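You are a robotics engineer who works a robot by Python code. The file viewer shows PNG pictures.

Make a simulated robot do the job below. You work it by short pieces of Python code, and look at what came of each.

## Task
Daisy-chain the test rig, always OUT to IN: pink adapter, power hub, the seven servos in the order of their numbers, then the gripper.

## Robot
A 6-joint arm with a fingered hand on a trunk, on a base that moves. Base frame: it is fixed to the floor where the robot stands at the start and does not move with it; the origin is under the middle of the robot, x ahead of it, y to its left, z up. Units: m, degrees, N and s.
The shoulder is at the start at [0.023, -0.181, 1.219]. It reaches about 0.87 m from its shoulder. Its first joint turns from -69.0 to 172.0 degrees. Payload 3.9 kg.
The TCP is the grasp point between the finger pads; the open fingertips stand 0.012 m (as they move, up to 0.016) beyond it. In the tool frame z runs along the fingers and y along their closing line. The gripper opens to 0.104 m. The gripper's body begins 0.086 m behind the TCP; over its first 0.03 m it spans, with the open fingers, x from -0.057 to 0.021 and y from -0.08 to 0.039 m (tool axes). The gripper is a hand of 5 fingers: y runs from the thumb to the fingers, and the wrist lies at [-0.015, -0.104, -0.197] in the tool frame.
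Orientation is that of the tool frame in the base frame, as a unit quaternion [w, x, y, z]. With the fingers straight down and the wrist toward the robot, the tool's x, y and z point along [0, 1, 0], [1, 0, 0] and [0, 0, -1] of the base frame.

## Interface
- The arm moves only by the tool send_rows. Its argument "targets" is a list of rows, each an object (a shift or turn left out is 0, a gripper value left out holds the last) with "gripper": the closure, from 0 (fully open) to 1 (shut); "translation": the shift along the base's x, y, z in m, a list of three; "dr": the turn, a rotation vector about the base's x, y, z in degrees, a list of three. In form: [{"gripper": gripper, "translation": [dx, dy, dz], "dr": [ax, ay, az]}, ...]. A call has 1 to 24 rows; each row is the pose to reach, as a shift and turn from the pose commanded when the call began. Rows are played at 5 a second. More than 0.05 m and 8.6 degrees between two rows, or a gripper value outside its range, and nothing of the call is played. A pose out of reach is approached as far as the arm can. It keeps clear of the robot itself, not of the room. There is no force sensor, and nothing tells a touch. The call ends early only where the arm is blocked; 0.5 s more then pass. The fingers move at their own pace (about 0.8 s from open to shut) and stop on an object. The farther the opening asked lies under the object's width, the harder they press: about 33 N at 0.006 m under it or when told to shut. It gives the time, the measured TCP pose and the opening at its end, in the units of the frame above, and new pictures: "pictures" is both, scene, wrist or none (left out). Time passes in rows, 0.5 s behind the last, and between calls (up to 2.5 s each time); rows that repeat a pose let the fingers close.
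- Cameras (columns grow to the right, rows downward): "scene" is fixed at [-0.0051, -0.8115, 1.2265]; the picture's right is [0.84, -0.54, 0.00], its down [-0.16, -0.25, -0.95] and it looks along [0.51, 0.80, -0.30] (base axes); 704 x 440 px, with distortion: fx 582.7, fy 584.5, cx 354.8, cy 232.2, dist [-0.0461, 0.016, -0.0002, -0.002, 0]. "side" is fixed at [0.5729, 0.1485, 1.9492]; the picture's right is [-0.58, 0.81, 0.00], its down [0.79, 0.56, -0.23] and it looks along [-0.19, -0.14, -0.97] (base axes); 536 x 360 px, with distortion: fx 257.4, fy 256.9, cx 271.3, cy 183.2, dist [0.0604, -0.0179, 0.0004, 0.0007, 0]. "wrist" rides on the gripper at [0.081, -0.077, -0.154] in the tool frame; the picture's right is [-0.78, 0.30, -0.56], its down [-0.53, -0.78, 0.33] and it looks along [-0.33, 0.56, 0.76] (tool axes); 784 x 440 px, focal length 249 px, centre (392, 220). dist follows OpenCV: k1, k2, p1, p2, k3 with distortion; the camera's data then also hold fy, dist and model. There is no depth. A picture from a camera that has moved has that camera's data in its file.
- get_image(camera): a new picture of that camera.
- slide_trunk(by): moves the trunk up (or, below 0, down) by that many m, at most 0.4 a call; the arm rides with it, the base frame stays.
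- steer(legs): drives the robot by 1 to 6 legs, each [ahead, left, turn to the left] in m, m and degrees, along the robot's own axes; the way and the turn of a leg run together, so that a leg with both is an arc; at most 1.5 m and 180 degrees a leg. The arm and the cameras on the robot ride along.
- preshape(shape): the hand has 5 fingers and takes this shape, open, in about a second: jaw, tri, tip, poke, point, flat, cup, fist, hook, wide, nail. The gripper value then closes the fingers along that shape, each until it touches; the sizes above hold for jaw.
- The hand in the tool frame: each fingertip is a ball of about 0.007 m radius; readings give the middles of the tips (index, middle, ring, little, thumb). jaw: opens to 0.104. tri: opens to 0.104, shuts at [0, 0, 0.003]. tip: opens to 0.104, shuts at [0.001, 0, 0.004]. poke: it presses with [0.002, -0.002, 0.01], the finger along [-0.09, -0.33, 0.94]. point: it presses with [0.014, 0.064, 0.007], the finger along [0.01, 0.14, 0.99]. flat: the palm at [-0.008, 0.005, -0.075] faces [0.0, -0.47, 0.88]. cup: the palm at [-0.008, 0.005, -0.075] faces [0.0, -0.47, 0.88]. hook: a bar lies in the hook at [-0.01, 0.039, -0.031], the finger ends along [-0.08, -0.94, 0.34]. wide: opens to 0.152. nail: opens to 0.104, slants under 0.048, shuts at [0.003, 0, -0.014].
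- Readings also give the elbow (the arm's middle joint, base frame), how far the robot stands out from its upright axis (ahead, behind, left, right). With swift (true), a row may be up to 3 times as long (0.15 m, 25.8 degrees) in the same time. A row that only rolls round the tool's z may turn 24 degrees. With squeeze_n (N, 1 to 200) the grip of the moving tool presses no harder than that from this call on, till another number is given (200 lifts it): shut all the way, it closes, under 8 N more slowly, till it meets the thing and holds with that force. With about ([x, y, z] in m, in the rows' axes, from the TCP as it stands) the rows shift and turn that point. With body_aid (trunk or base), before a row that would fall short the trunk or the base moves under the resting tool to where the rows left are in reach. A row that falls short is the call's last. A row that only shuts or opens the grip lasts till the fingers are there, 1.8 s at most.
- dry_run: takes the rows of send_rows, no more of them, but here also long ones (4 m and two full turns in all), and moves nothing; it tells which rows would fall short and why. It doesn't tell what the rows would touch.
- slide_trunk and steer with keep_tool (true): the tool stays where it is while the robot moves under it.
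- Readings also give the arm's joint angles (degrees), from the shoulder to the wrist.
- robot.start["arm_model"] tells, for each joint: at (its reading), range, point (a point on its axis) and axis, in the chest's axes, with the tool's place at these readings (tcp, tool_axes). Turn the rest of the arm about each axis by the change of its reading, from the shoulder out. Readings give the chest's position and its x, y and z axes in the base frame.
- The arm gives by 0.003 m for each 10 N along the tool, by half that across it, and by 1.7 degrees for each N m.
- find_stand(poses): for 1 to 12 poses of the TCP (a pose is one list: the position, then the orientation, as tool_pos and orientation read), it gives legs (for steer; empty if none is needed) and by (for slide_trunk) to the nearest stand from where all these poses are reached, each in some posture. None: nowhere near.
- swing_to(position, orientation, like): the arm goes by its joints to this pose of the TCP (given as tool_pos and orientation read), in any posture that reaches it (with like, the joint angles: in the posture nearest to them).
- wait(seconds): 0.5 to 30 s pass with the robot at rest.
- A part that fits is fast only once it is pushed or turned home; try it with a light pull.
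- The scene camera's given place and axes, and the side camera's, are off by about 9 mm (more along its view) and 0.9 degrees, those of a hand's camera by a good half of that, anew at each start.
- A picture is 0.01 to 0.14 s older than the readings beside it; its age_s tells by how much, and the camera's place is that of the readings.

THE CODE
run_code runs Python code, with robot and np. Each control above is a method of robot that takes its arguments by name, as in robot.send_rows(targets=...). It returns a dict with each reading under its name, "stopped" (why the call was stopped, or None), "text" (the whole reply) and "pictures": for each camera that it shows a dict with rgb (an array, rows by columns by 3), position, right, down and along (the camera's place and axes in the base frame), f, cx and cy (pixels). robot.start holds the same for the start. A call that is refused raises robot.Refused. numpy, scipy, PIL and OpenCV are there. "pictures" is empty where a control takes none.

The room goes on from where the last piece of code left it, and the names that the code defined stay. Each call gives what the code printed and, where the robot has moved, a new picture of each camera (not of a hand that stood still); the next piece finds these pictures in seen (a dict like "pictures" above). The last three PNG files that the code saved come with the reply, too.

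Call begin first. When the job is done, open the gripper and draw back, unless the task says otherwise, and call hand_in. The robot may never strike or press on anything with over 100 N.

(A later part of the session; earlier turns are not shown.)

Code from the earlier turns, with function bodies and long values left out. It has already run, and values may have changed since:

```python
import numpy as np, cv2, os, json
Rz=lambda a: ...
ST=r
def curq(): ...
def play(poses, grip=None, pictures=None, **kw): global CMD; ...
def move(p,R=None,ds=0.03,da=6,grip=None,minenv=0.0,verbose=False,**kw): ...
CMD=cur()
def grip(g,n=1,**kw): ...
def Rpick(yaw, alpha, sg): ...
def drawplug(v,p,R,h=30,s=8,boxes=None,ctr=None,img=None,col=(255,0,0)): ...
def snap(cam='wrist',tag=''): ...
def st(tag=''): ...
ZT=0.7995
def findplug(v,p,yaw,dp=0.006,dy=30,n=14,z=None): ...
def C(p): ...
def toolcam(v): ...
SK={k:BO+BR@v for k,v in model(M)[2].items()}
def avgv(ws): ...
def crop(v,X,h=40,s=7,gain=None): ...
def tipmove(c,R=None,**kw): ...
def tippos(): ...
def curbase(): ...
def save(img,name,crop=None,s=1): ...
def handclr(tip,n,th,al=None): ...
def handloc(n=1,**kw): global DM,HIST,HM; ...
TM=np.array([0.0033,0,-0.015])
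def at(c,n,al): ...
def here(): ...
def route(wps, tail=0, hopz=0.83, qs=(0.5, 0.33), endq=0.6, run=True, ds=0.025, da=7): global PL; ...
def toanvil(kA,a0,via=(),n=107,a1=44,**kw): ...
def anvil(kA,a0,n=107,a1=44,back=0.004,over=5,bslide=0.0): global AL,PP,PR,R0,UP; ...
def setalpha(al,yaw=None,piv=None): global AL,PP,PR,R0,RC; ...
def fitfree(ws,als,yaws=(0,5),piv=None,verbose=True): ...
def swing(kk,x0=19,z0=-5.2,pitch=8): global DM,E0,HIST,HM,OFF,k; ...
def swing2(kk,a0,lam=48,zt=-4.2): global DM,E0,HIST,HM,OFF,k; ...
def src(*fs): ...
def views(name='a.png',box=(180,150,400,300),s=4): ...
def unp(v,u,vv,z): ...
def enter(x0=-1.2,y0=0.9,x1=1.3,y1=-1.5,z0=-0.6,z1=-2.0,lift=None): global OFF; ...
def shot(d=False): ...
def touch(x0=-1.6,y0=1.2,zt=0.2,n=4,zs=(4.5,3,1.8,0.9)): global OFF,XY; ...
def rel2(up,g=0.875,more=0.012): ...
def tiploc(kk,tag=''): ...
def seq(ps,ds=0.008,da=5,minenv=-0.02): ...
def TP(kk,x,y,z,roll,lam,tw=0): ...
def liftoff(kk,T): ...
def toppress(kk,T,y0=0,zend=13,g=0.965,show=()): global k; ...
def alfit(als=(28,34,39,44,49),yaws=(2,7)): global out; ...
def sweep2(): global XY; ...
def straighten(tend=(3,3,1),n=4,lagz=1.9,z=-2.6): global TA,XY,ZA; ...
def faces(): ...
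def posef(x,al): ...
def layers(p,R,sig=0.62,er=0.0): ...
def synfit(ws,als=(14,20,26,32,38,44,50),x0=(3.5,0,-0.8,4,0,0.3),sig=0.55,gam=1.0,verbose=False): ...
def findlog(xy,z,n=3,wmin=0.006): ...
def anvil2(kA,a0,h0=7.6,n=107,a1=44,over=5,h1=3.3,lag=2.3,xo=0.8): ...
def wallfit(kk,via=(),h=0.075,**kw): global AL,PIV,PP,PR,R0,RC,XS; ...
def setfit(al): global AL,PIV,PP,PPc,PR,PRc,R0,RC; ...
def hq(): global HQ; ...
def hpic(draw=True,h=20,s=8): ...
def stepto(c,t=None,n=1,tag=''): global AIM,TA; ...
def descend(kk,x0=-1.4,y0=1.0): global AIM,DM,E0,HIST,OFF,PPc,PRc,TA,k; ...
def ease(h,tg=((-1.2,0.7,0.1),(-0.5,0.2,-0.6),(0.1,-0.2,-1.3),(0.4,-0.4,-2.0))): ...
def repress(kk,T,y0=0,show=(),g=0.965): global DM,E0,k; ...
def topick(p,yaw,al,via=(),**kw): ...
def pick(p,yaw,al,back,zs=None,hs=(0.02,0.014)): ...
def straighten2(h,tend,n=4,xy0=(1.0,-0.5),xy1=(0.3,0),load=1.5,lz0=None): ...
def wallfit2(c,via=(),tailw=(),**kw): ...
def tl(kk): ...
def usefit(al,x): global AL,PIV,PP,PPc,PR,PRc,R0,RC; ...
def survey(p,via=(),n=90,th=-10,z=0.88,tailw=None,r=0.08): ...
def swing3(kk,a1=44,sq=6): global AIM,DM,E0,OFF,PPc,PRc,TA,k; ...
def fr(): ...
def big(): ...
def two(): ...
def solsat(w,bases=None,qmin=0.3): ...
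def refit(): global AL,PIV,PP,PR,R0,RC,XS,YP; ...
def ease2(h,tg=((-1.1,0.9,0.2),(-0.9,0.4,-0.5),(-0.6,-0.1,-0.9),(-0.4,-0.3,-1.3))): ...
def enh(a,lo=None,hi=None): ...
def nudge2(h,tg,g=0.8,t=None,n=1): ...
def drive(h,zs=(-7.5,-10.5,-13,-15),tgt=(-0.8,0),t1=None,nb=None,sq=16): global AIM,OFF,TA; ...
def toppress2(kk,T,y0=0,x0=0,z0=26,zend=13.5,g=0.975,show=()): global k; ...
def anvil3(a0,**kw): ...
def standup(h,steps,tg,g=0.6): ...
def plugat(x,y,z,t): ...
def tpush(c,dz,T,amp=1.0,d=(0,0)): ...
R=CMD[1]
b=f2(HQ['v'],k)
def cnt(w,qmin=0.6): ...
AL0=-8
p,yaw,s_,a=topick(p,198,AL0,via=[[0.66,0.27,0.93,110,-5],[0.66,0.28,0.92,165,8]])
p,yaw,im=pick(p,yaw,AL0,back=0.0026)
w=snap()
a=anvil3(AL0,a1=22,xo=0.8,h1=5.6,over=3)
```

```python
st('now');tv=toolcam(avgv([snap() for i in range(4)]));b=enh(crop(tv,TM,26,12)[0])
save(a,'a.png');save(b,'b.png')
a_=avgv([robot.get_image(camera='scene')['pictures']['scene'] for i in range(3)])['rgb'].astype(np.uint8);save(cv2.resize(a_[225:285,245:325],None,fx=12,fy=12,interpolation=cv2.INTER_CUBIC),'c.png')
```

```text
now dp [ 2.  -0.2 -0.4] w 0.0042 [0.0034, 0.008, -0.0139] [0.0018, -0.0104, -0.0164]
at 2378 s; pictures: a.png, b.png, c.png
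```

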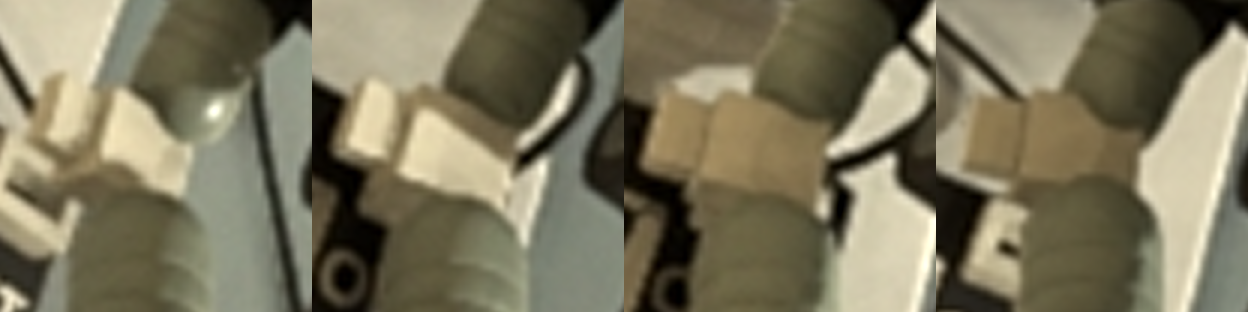

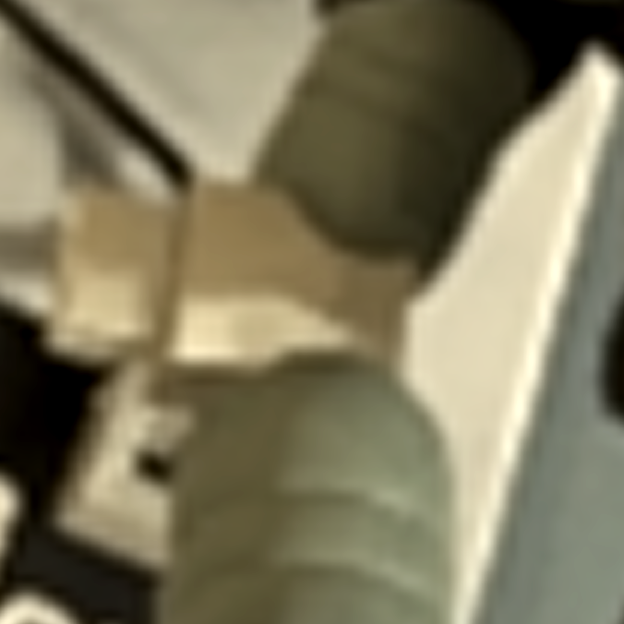

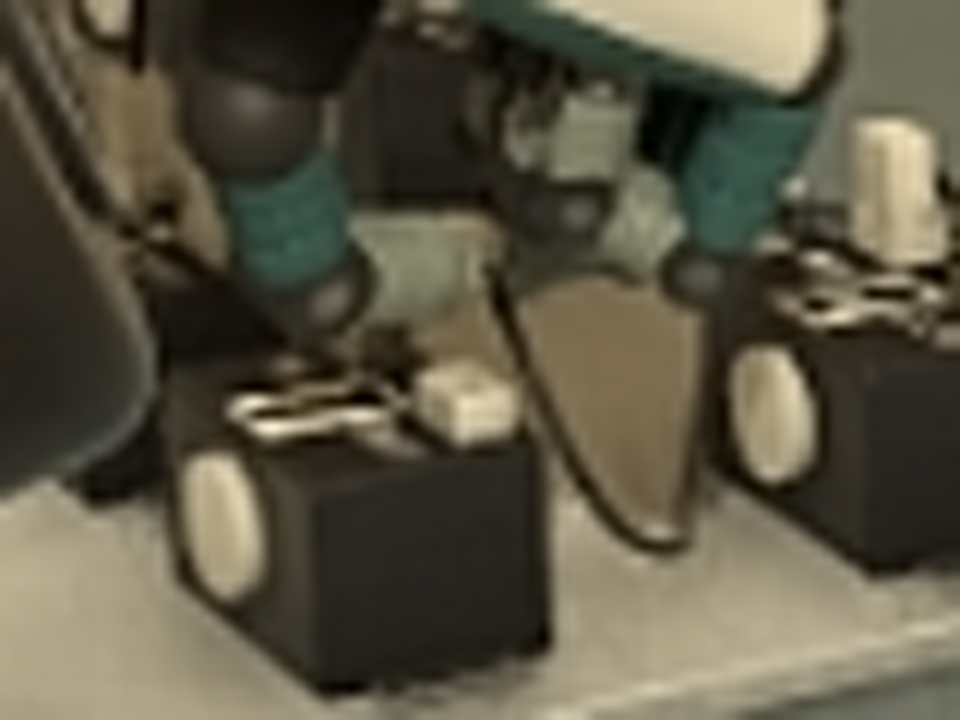

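```python
def anvil4(a0,a1=44,h0=7.0,h1=4.3,over=3,lag=1.2,xo=0.8,fw=0,sq=9,n=89,dx=None):
    T_=np.array(ST['fingertips'])[[0,4]];ym=(T_[0,1]+T_[1,1])/2
    A=SK['7O']+[-ym if dx is None else dx,0,0];nn=Rz(n)[:,0];c=A-nn*xo/1000;e=np.zeros(3)
    pos=lambda h,al,f=0:at(c+[0,0,h/1000]-e+nn*f/1000,n,al)
    move(*pos(h0+14,a0),ds=0.012,minenv=-0.005)
    tp_,tR_,v2=handloc();e=tp_-CMD[0];ims=[crop(v2,tp_+tR_@TM,26,6)[0]]
    move(*pos(h0+4,a0),ds=0.006,minenv=-0.01);tp_,tR_,v2=handloc();e=0.5*(e+tp_-CMD[0])
    play([pos(h0+1.5,a0),pos(h0-0.5,a0)]);grip(1.0,3,squeeze_n=1.6)
    hs=h0-0.8*lag;play([pos(hs,a0)]);he=h1-lag;m=int(max(4,(a1+over-a0)/7))
    for half in (0,1):
        ss=(np.linspace(0,1,m+1)[1:]+half)/2;play([pos(hs+(he-hs)*s,a0+(a1+over-a0)*s,fw*s) for s in ss]+([pos(he,a1+over*(1-s),fw) for s in (0.5,1)] if half else []))
        tp_,tR_,v2=handloc();h=(tp_+tR_@TM-A)*1000;lagz=(tp_-CMD[0]-e)[2]*1000;print('tip mid over rim',np.round(h,1),'lag',round(lagz,1),ST['grip_width']);ims.append(crop(v2,tp_+tR_@TM,26,6)[0])
        if not half: he=h1-np.clip(lagz,0.7,3.5)
    play([pos(he+0.5*min(lagz,3),a1,fw)]);grip(1.0,3,squeeze_n=sq)
    move(CMD[0]+[0,0,0.022],ds=0.005,minenv=-0.03);st('lifted');tv=toolcam(avgv([snap(),snap()]))
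    return np.hstack(ims+[crop(tv,TM,26,6)[0]])
grip(1.0,2,squeeze_n=7)
im=anvil4(24,h0=6.6,h1=4.4,xo=1.6,fw=1.6,sq=8);save(im,'a.png')
```

```text
loc e [ 1.2 -0.5 -0.2] d [ 0.7 -1.2  0.  -0.   0.1  0.1] (95, 120, array([0.12, 0.11, 0.27, 0.07, 0.11, 0.04]))
loc e [ 1.6  0.  -0.4] d [ 0.2 -0.1 -0.3 -0.   0.   0. ] (97, 121, array([0.1 , 0.11, 0.27, 0.07, 0.1 , 0.03]))
loc e [ 1.4 -0.6  3.8] d [ 0.3 -0.7 -0.4 -0.2  0.1  0.1] (115, 150, array([0.13, 0.14, 0.38, 0.1 , 0.12, 0.04]))
tip mid over rim [ 0.1 -1.1  8.5] lag 4.1 0.006
loc e [ 0.8 -1.   5. ] d [ 0.2 -1.6 -0.8 -0.   0.2  0.1] (118, 148, array([0.12, 0.14, 0.25, 0.07, 0.09, 0.04]))
tip mid over rim [-0.4 -0.9  6.1] lag 5.3 0.0062
lifted dp [ 0.7 -0.6  0.9] w 0.0049 [0.0041, 0.0078, -0.0128] [0.0024, -0.0125, -0.0161]
at 2390 s; pictures: scene, wrist, side, a.png
```

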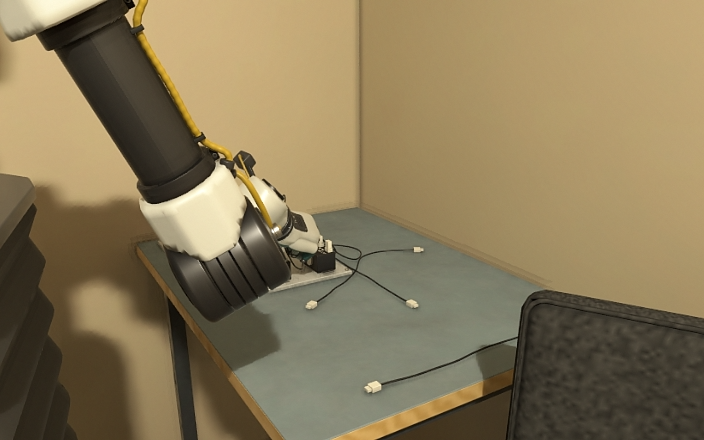

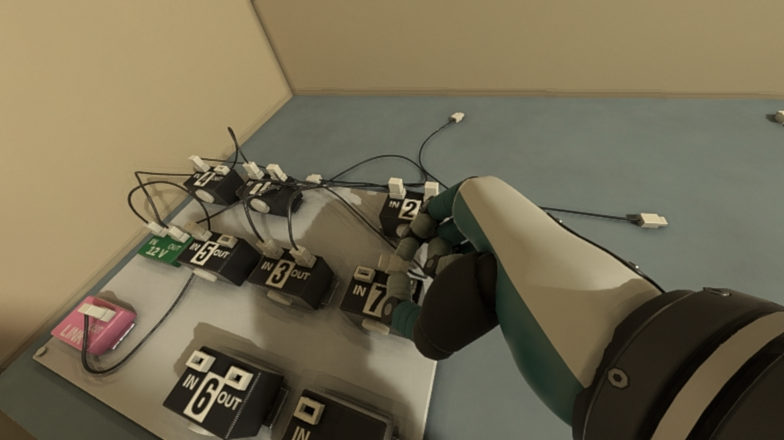

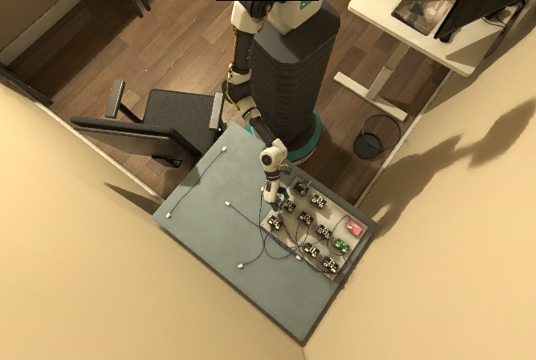

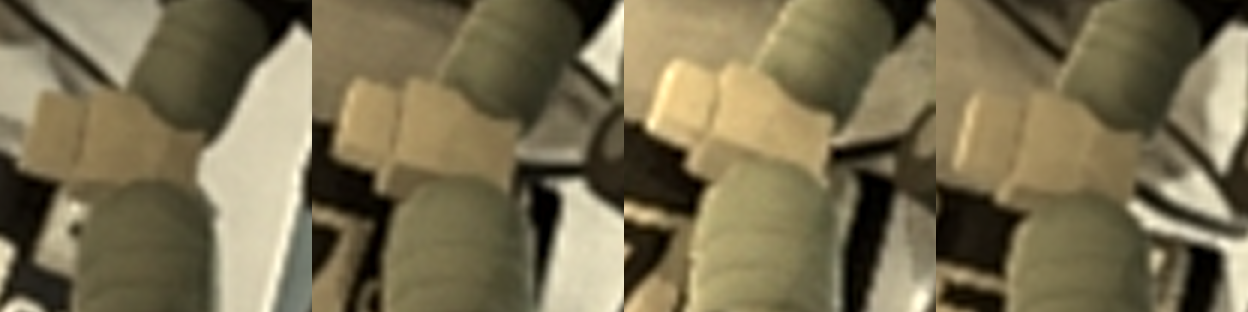

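```python
c=np.array([0.668,0.245]);n_=55
route([[0.43,0.10,0.905,89,-38],[0.50,0.15,0.935,80,-25],[0.61,0.20,0.92,62,-20],[*c,0.85,n_,-18],[*c,0.825,n_,-18],[*c,0.806,n_,-18]],tail=1,hopz=0.86);st('over')
R=Rpick(n_,18,1);tipmove(np.r_[c,ZT+0.014],R,ds=0.006,minenv=-0.01);tipmove(np.r_[c,ZT+0.007],R,ds=0.003,minenv=-0.02);st('down')
grip(0.88,4,squeeze_n=5);grip(0.77,2);tipmove(np.r_[c,ZT+0.03],R,ds=0.006,minenv=-0.02)
w=snap();p,yaw,s_=findplug(C(w),np.r_[c+Rz(n_)[:2,0]*0.003,ZT+0.004],n_,0.006,30);print(np.round(p,4),yaw,s_);save(drawplug(C(w),p,Rz(yaw),h=40,s=7),'a.png')
```

```text
no plan
cover [643 672 716 749 739 648 582 483 387 322 261 225 186  83]
hop 1 420 370 reach 12 of 13
hop 2 700 47 reach 12 of 13
hop 3 700 37 reach 12 of 13
hop 4 700 37 reach 12 of 13
no plan
planned in 32 s
Traceback (most recent call last):
  File "code417", line 2, in <module>
    route([[0.43,0.10,0.905,89,-38],[0.50,0.15,0.935,80,-25],[0.61,0.20,0.92,62,-20],[*c,0.85,n_,-18],[*c,0.825,n_,-18],[*c,0.806,n_,-18]],tail=1,hopz=0.86);st('over')
    ~~~~~^^^^^^^^^^^^^^^^^^^^^^^^^^^^^^^^^^^^^^^^^^^^^^^^^^^^^^^^^^^^^^^^^^^^^^^^^^^^^^^^^^^^^^^^^^^^^^^^^^^^^^^^^^^^^^^^^^^^^^^^^^^^^^^^^^^^^^^^^^^^^^^^^^^
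RuntimeError: no plan
at 2390 s; pictures: none, as the robot has not moved
```

```python
import inspect
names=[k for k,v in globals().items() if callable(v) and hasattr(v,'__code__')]
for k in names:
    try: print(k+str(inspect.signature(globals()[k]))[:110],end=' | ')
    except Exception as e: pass
```

```text
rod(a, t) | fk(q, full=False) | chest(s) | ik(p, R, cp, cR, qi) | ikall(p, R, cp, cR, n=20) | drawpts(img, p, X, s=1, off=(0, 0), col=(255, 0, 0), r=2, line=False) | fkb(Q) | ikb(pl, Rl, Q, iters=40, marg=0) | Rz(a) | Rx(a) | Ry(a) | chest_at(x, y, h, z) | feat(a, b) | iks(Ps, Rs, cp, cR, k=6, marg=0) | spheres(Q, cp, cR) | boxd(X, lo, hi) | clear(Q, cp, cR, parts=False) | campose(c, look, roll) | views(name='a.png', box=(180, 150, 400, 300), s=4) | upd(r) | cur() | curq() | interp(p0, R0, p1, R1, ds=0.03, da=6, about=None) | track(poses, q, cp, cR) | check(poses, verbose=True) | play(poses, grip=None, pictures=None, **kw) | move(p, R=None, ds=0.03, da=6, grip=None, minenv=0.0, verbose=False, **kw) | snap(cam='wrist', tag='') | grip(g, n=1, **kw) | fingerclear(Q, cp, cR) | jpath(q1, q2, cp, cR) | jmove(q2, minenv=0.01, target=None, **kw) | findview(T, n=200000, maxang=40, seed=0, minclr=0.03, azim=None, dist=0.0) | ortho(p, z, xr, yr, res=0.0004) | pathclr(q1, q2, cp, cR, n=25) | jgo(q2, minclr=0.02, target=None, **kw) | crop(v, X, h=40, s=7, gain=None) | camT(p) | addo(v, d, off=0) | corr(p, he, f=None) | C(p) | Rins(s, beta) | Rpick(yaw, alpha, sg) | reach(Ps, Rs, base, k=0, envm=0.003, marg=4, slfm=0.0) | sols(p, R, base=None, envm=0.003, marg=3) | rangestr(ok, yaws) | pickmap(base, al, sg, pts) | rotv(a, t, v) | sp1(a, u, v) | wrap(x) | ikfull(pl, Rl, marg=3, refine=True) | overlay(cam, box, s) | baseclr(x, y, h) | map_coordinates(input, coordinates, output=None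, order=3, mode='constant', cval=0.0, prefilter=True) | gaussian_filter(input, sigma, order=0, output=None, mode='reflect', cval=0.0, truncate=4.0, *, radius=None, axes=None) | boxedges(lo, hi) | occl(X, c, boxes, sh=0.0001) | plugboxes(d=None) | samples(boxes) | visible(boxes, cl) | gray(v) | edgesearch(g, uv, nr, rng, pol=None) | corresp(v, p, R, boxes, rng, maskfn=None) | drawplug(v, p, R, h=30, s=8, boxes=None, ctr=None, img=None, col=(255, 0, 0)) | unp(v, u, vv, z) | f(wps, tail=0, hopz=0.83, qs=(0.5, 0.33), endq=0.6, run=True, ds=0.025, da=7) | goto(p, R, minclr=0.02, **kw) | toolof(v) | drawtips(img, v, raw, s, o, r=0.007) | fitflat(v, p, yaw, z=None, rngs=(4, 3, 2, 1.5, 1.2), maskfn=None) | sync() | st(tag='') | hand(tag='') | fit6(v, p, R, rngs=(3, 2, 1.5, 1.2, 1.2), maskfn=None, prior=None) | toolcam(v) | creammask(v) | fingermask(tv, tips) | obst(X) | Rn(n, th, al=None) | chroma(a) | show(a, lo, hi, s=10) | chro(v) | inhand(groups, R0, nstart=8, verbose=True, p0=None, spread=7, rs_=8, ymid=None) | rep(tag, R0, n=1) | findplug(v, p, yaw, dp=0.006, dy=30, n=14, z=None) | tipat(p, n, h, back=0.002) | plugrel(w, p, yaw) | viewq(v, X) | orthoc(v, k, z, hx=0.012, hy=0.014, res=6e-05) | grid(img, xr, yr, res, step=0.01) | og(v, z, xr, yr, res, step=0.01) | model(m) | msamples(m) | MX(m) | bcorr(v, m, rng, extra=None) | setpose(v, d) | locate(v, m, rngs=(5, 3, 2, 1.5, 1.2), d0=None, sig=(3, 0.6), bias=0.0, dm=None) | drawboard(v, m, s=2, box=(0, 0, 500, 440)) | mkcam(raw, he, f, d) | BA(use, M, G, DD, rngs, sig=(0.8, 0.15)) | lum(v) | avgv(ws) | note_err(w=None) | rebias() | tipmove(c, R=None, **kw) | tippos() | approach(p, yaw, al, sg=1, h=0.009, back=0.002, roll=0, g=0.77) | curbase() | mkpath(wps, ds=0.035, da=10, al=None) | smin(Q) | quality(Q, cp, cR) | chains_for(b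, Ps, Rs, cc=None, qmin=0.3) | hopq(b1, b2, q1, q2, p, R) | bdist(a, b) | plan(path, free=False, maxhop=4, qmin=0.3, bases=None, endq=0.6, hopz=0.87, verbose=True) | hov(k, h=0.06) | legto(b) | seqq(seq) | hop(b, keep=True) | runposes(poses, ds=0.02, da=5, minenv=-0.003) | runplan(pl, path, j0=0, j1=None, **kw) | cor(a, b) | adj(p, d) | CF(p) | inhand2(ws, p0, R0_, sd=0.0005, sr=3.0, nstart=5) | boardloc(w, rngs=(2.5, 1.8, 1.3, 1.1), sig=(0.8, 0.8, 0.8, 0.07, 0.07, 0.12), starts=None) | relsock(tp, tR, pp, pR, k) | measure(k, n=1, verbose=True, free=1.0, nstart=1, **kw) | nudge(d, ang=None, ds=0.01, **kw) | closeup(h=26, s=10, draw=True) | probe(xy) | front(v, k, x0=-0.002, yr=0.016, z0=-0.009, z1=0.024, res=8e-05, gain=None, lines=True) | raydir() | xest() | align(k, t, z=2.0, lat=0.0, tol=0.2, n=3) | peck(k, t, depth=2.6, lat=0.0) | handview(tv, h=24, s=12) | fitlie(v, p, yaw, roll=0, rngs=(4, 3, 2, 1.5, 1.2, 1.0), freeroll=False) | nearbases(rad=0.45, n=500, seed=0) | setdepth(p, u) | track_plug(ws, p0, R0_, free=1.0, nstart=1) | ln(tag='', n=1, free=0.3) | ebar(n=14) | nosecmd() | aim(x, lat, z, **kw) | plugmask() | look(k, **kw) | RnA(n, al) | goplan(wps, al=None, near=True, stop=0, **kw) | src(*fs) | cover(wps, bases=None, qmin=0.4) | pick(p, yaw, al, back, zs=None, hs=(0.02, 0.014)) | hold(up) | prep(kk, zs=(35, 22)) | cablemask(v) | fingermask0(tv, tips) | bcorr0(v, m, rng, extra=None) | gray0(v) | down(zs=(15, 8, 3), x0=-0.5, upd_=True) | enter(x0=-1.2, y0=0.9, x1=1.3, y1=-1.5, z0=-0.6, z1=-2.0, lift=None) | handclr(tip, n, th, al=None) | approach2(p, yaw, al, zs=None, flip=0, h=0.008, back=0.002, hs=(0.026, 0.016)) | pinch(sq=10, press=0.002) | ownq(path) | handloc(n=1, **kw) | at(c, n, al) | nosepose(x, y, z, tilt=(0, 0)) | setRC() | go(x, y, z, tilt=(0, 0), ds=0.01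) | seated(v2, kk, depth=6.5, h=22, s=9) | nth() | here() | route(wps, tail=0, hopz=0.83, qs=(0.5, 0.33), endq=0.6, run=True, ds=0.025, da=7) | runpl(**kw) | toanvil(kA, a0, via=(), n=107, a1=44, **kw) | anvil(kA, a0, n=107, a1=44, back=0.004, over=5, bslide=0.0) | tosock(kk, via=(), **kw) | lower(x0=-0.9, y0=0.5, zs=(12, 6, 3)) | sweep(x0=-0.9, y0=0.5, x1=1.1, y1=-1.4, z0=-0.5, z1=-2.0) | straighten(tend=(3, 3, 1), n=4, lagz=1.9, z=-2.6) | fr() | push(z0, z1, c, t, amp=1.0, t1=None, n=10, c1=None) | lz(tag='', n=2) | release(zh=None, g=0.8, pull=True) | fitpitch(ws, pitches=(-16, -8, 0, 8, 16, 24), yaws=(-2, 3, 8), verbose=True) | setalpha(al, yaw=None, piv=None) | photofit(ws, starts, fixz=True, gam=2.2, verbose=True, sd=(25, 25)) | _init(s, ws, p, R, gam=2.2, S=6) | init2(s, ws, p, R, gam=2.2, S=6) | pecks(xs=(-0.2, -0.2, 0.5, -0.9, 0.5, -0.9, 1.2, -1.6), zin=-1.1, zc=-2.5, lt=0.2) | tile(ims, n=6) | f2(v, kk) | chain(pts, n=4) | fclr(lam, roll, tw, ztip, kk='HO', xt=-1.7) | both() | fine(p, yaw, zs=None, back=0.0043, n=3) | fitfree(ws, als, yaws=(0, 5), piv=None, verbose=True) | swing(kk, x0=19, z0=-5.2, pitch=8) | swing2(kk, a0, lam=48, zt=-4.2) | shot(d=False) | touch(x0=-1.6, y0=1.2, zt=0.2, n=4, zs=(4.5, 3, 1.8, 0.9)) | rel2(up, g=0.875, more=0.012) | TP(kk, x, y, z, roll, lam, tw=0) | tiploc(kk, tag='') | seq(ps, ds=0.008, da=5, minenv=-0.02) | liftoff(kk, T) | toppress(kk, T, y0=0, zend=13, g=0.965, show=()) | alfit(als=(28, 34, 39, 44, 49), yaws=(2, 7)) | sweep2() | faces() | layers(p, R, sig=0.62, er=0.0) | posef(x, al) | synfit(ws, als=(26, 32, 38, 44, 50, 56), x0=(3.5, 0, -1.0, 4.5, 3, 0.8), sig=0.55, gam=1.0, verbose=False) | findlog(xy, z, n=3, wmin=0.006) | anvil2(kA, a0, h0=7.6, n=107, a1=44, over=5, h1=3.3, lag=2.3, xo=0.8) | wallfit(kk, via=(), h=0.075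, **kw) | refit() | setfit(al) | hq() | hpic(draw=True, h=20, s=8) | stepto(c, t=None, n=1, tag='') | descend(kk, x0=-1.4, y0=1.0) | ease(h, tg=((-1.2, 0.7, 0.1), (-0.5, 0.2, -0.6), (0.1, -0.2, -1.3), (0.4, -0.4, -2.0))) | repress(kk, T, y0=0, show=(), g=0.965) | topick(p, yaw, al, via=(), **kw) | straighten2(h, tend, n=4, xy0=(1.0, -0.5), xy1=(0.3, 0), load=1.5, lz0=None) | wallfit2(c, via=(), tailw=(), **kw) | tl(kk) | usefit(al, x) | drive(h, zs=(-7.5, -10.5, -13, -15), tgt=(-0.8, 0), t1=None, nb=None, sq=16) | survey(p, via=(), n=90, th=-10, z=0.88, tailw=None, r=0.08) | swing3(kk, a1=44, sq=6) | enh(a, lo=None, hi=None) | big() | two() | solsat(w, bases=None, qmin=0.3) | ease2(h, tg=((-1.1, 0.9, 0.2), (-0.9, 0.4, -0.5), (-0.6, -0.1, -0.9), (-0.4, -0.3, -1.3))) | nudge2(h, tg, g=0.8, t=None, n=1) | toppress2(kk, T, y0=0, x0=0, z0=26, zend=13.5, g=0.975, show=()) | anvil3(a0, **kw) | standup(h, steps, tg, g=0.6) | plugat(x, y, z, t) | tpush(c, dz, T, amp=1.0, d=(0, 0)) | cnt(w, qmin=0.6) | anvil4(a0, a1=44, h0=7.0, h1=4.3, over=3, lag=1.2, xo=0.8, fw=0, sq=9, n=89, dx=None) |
at 2390 s; pictures: none, as the robot has not moved
```

```python
print(np.round(here(),3),curbase(),ST['grip_width'])
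s0=snap('scene');w=snap();sd=snap('side')
save(cv2.resize(s0['rgb'][130:400,150:520],None,fx=3,fy=3,interpolation=cv2.INTER_CUBIC),'a.png')
tv=toolcam(avgv([snap(),snap()]))
save(np.hstack([w['rgb'],cv2.resize(crop(tv,TM,26,7)[0],(440,440))]),'b.png')
for w_ in ([0.651,0.22,0.806,55,-12],[0.651,0.22,0.806,70,-12],[0.651,0.22,0.806,70,-20],[0.651,0.22,0.806,89,-20],[0.651,0.22,0.806,89,-26],[0.64,0.24,0.806,89,-26],[0.63,0.24,0.806,70,-26],[0.63,0.24,0.806,60,-20]):
    print(w_,cnt(w_),handclr(w_[:3],w_[3],w_[4],0))
```

```text
[  0.419   0.099   0.875  89.    -44.   ] [-0.1532 -0.273  76.6     1.3287] 0.0049
[0.651, 0.22, 0.806, 55, -12] 0/8 (np.float64(0.009746820400776467), 11)
[0.651, 0.22, 0.806, 70, -12] 0/27 (np.float64(0.009746820400776467), 11)
[0.651, 0.22, 0.806, 70, -20] 0/30 (np.float64(0.0086150517987741), 9)
[0.651, 0.22, 0.806, 89, -20] 1/25 (np.float64(0.0086150517987741), 9)
[0.651, 0.22, 0.806, 89, -26] 1/23 (np.float64(0.0031304854066823828), 9)
[0.64, 0.24, 0.806, 89, -26] 0/24 (np.float64(0.0031304854066823828), 9)
[0.63, 0.24, 0.806, 70, -26] 0/0 (np.float64(0.0031304854066823828), 9)
[0.63, 0.24, 0.806, 60, -20] 0/0 (np.float64(0.0086150517987741), 9)
at 2390 s; pictures: a.png, b.png
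```

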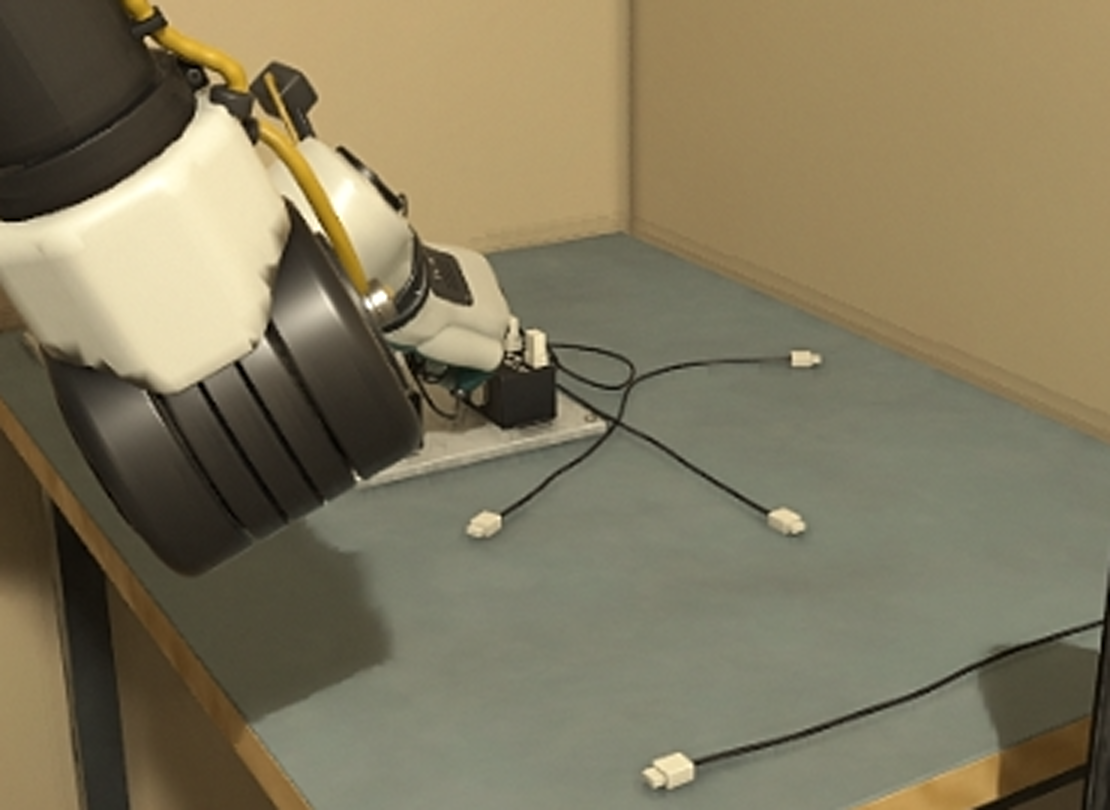

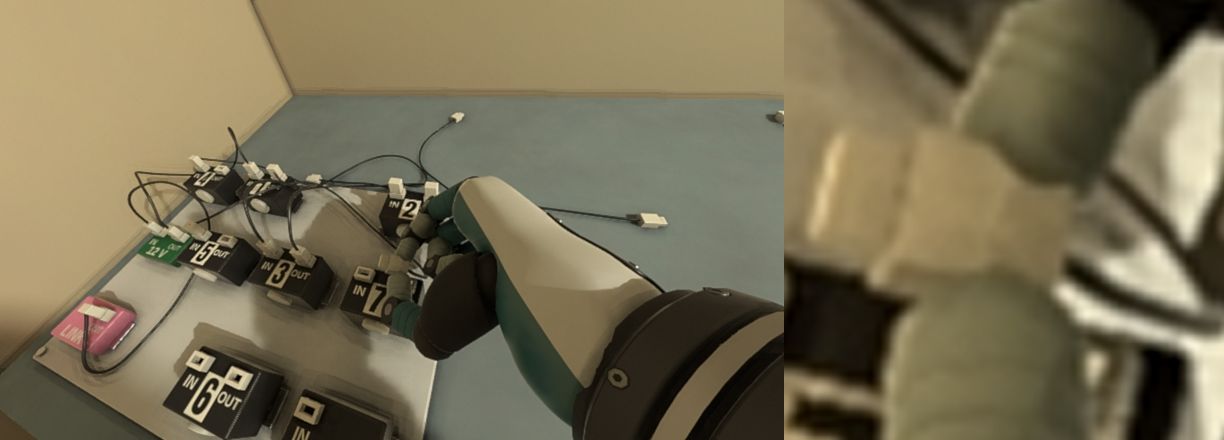

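```python
route([[0.42,0.11,0.93,89,-38],[0.44,0.14,0.975,85,-30],[0.56,0.17,0.965,78,-24],[0.63,0.18,0.90,70,-20],[0.651,0.22,0.83,70,-20],[0.651,0.22,0.806,70,-20]],tail=1,hopz=0.86)
st();w=snap();tv=toolcam(avgv([snap(),snap()]))
save(np.hstack([w['rgb'],cv2.resize(crop(tv,TM,26,7)[0],(440,440))]),'b.png');print(np.round(here(),3),curbase())
```

```text
base [-0.15 -0.27 76.6   1.33] poses 0 7 u 1.3 [ -0.  25.  80. -17. -38. 113.] [ 35.  26.  55. -10. -61.  88.]
base [-0.02 -0.05 64.24  1.25] poses 7 15 u 0.7 [  2.  30. 124.  -4. -95.  90.] [ 22.  19.  67. -17. -66.  92.]
planned in 12 s
hop to [-0.021 -0.055 64.     1.248] want [-0.019 -0.054 64.242  1.25 ] u 0.94 tool moved [-2.2 -3.2 -1.5] q [  2.  30. 125.  -3. -96.  90.]
 dp [-1.1  1.7 -0.3] w 0.0053 [0.0041, 0.0078, -0.0128] [0.0021, -0.0117, -0.015]
[  0.651   0.22    0.83   70.    -20.   ] [-0.0212 -0.0546 64.      1.2491]
at 2405 s; pictures: scene, wrist, side, b.png
```

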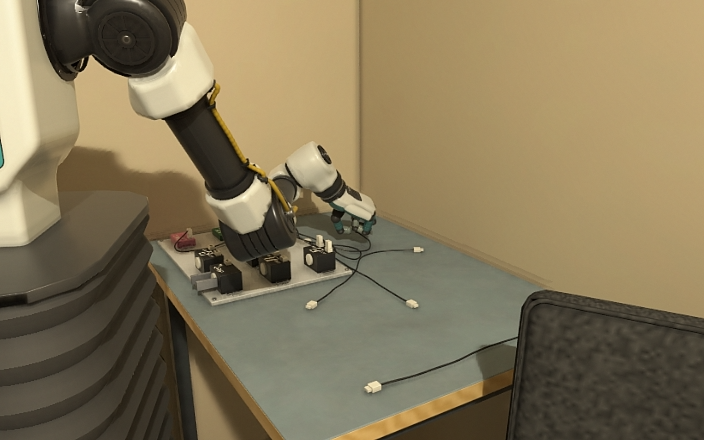

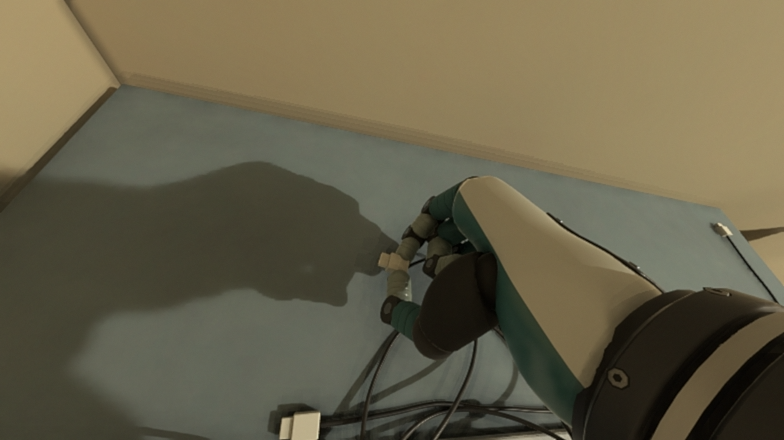

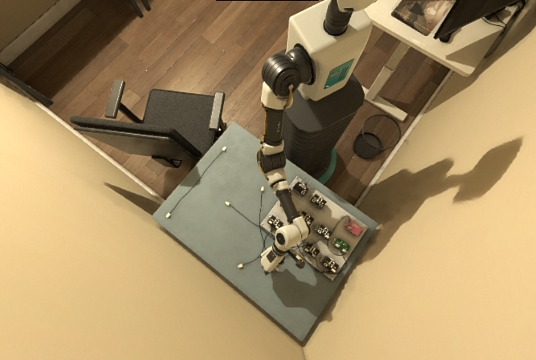

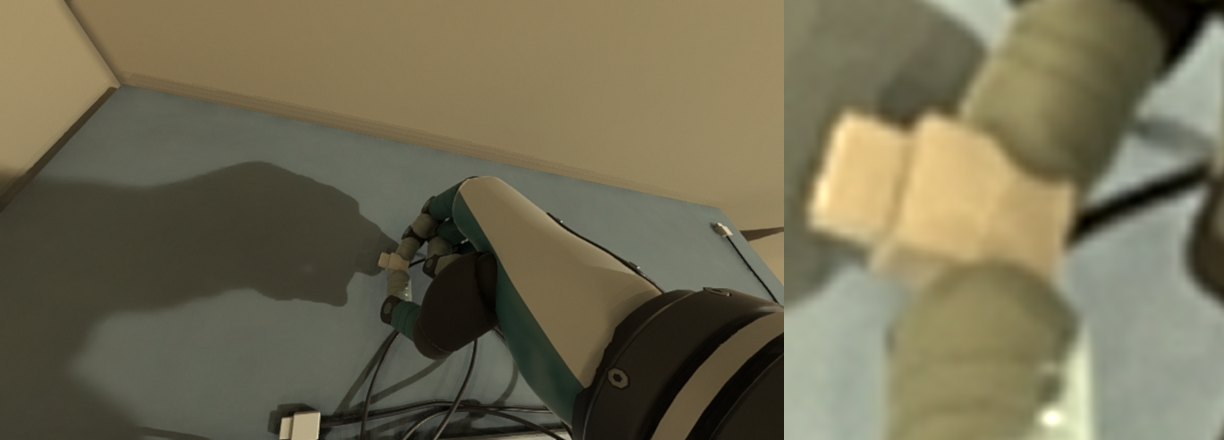

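```python
c=tippos();tipmove([c[0],c[1],ZT+0.016],ds=0.008,minenv=-0.02);tipmove([c[0],c[1],ZT+0.0075],ds=0.003,minenv=-0.02);st('low')
a1=crop(toolcam(avgv([snap(),snap()])),TM,40,5)[0]
grip(0.88,4,squeeze_n=5);grip(0.77,2);st('open')
a2=crop(toolcam(avgv([snap(),snap()])),TM,40,5)[0]
tipmove([c[0],c[1],ZT+0.03],ds=0.006,minenv=-0.02)
w=snap();p,yaw,s_=findplug(C(w),np.array([c[0],c[1]+0.003,ZT+0.004]),70,0.005,25);print(p,yaw,s_)
save(np.hstack([a1,a2,drawplug(C(w),p,Rz(yaw),h=40,s=5)]),'a.png')
```

```text
low dp [-1.7  3.6  1.8] w 0.0058 [0.0041, 0.0078, -0.0128] [0.0021, -0.0117, -0.015]
open dp [-1.3  3.1  1.8] w 0.0274 [0.0024, 0.0188, -0.0145] [0.0022, -0.0222, -0.0148]
[0.6599 0.2259 0.8033] 68.46108839851833 22.606357815578626
at 2411 s; pictures: scene, wrist, side, a.png
```

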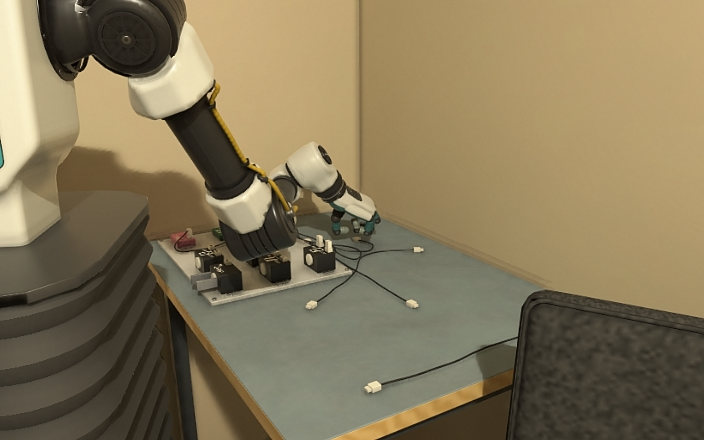

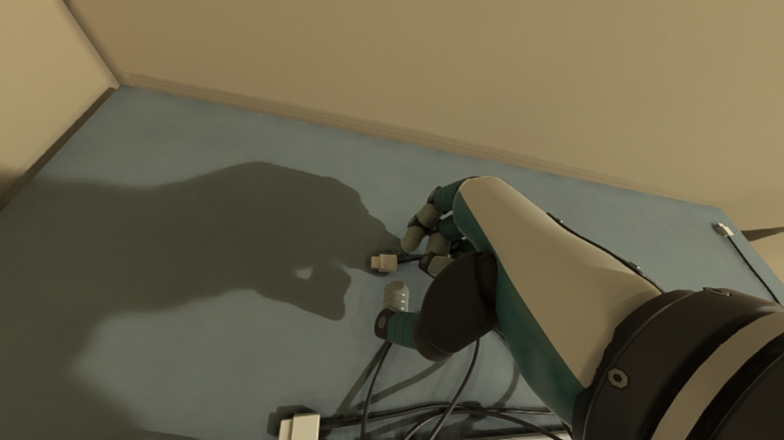

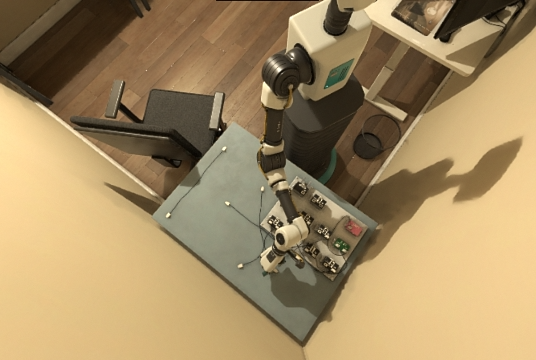

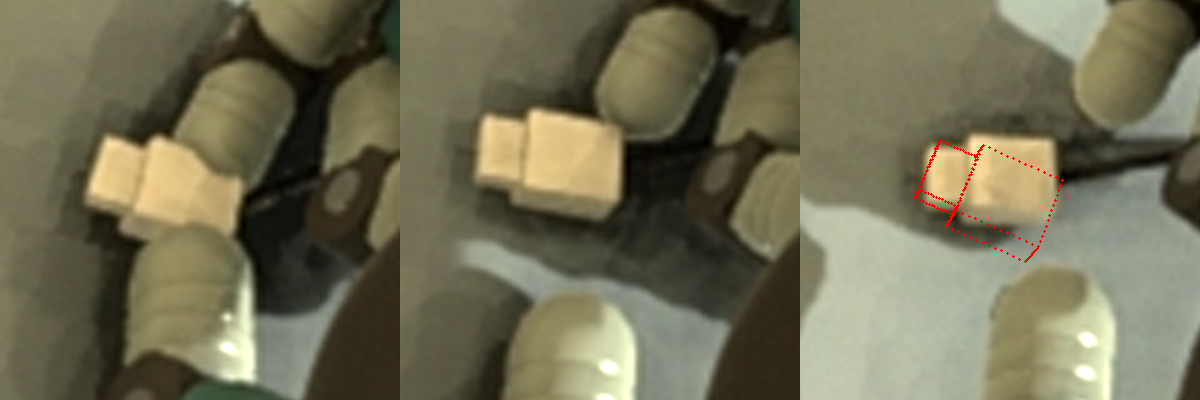

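```python
w=avgv([snap(),snap()]);p,yaw,s_=findplug(C(w),p+[0.002,0,0],88,0.003,12,20);print(p,yaw,s_)
save(drawplug(C(w),p,Rz(yaw),h=40,s=8),'a.png')
for al in (12,20,26): print(al,cnt([p[0],p[1],0.806,yaw,-al]))
```

```text
[0.6637 0.2251 0.8033] 90.5298443515166 61.45044690174554
12 1/33
20 0/25
26 1/20
at 2411 s; pictures: a.png
```

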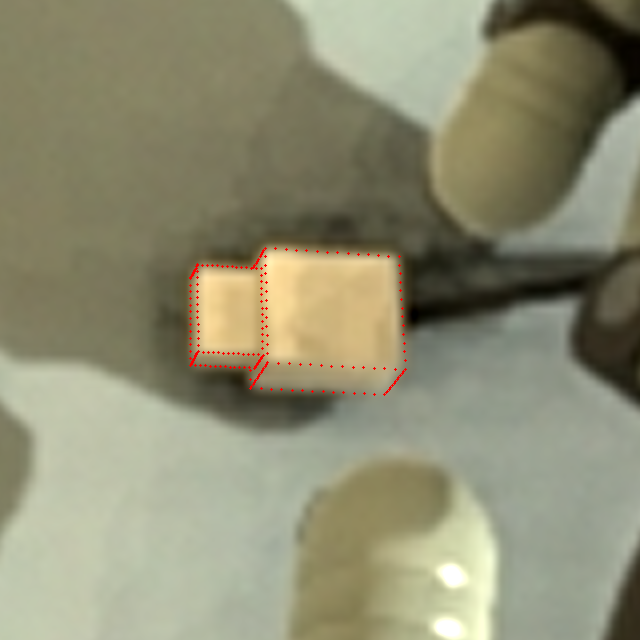

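```python
p,yaw,s_,a=topick(p,yaw,26,[[*tippos()[:2],0.845,75,-22]]);save(a,'a.png');print(curbase(),np.round(curq()))
```

```text
same stand, u 0.66
planned in 0 s
[0.6638 0.2253 0.8033] 90.6 35
[-0.0212 -0.0546 64.      1.2484] [ 18.  29.  77.   4. -56.  72.]
at 2412 s; pictures: scene, wrist, side, a.png
```

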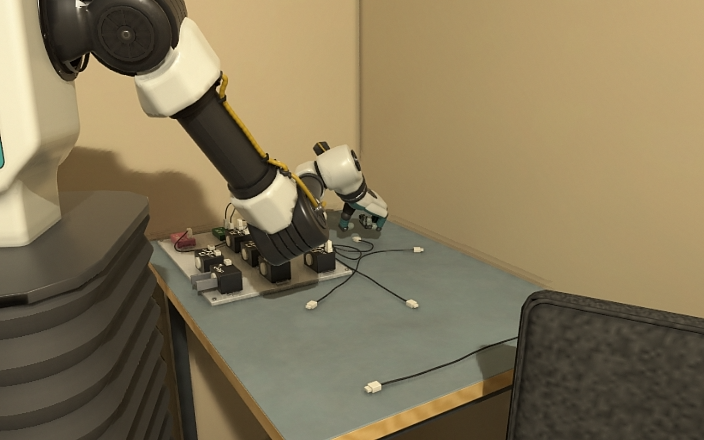

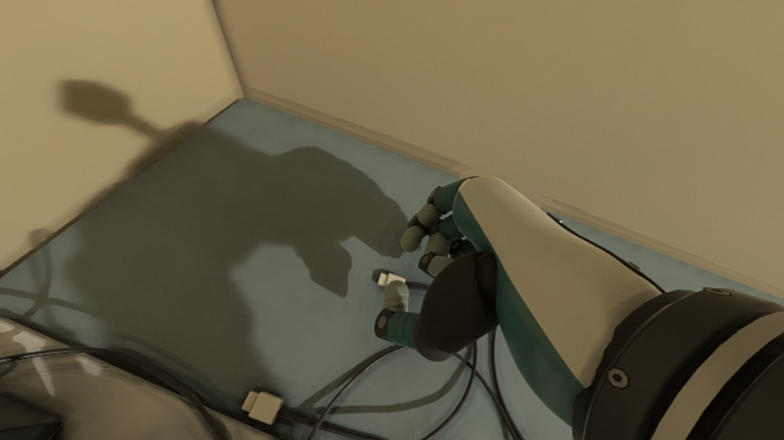

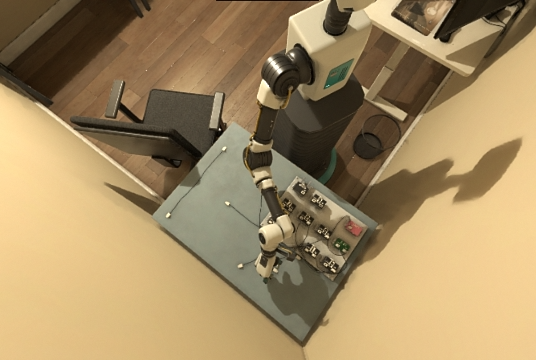

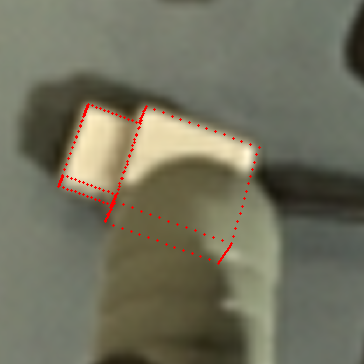

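```python
p,yaw,im=pick(p,yaw,26,0.0012);save(im,'a.png')
```

```text
plug [0.6628 0.225  0.8033] 91.2 spread [0.09 0.09 0.  ] scores [44, 46] bias [-0.6  2.8 -0.2]
down dp [ 0.6  0.6 -0.5] w 0.0247 [0.0026, 0.02, -0.0143] [0.0018, -0.0196, -0.015]
tip mid rel plug [-1.2 -1.   5.1] 91.0 57
shut dp [ 0.3 -0.5  2.6] w 0.0108 [0.0037, 0.0122, -0.0145] [0.0033, -0.0109, -0.0162]
up dp [ 0.5 -1.4  0.6] w 0.01 [0.0023, 0.0119, -0.0136] [0.0033, -0.0109, -0.0162]
at 2418 s; pictures: scene, wrist, side, a.png
```

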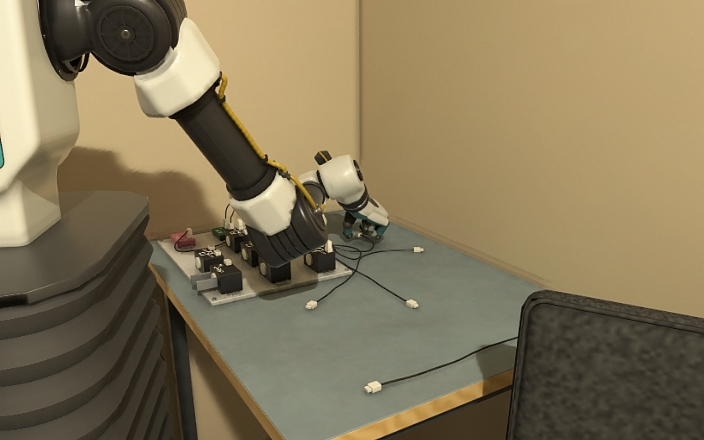

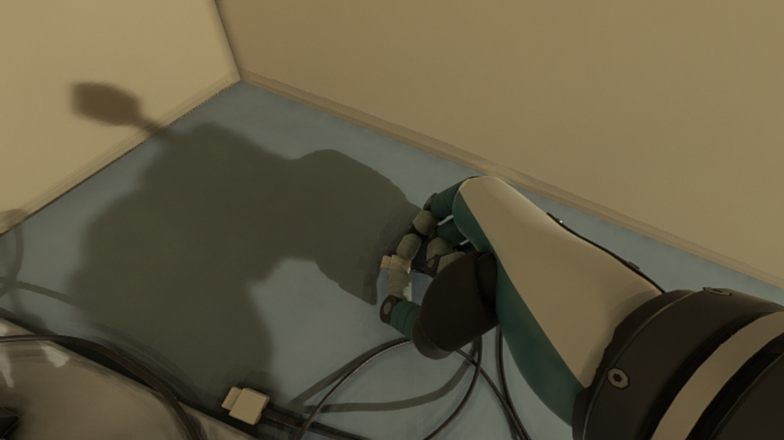

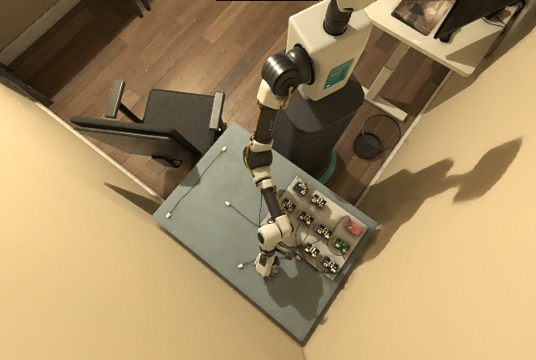

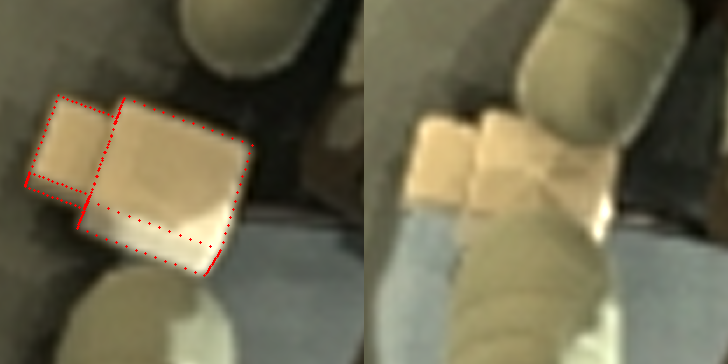

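```python
c=tippos()
toanvil('7O',26,[[c[0],c[1],0.88,90,-26],[0.60,0.18,0.965,89,-26],[0.44,0.14,0.985,89,-26],[0.39,0.15,0.985,89,-26],[0.39,0.14,0.92,89,-26]],n=89,hopz=0.85)
st();tv=toolcam(avgv([snap(),snap()]));save(crop(tv,TM,30,8)[0],'a.png')
```

```text
base [-0.02 -0.05 64.    1.25] poses 0 2 u 1.05 [ 17.  28.  73.   5. -52.  72.] [ 17.  32.  83.   8. -62.  73.]
base [-0.1  -0.16 70.33  1.25] poses 2 21 u 1.18 [ 43.  30.  42.   4. -47.  65.] [-21.  33. 116. -14. -53. 116.]
planned in 9 s
hop to [-0.094 -0.158 70.1    1.249] want [-0.096 -0.156 70.335  1.249] u 0.94 tool moved [ 0.6 -0.9 -0.2] q [ 43.  29.  44.   3. -48.  66.]
 dp [-1.4 -0.   0.9] w 0.0093 [0.0028, 0.0119, -0.0142] [0.0031, -0.011, -0.0148]
at 2431 s; pictures: scene, wrist, side, a.png
```

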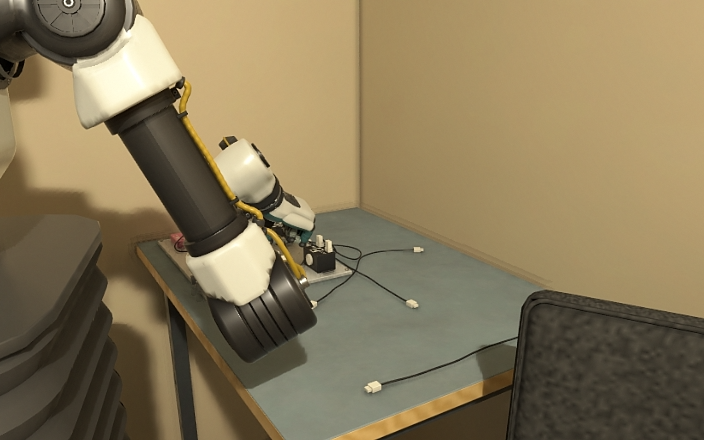

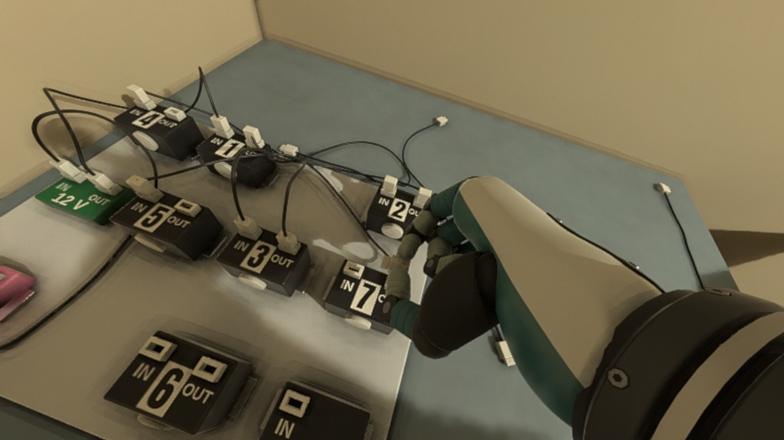

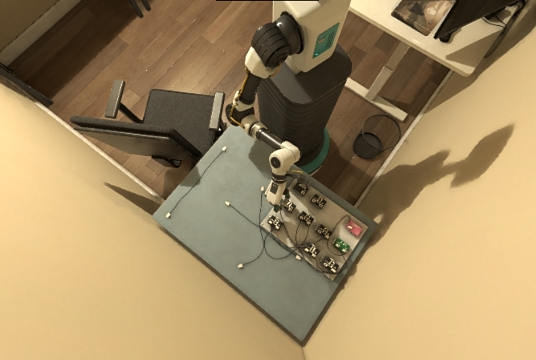

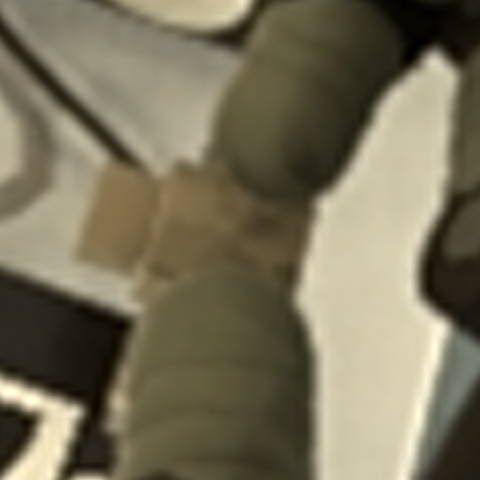

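```python
im=anvil3(26,xo=0.0,h1=4.4,over=2);save(im,'a.png')
```

```text
loc e [-0.7  0.9  0.3] d [ 0.3 -1.3 -0.1 -0.   0.1  0.1] (89, 113, array([0.15, 0.12, 0.29, 0.08, 0.13, 0.04]))
loc e [-0.   0.1  0.7] d [ 1.  -2.1 -0.5 -0.   0.  -0. ] (97, 121, array([0.1 , 0.11, 0.28, 0.07, 0.09, 0.03]))
loc e [-0.5 -0.1  1.5] d [ 1.3 -0.2 -0.1  0.   0.   0.1] (118, 147, array([0.09, 0.13, 0.27, 0.07, 0.08, 0.03]))
tip mid over rim [-0.1 -0.5  5.5] lag 1.0 0.0104
loc e [-0.3  0.2  0.9] d [ 0.7 -1.4 -0.7  0.   0.1  0.1] (106, 136, array([0.13, 0.18, 0.32, 0.08, 0.1 , 0.04]))
tip mid over rim [ 0.1 -0.3  3.7] lag 0.4 0.0103
lifted dp [-1.8  0.9 -0.6] w 0.0104 [0.0028, 0.0119, -0.0142] [0.0036, -0.0114, -0.0163]
at 2441 s; pictures: scene, wrist, side, a.png
```

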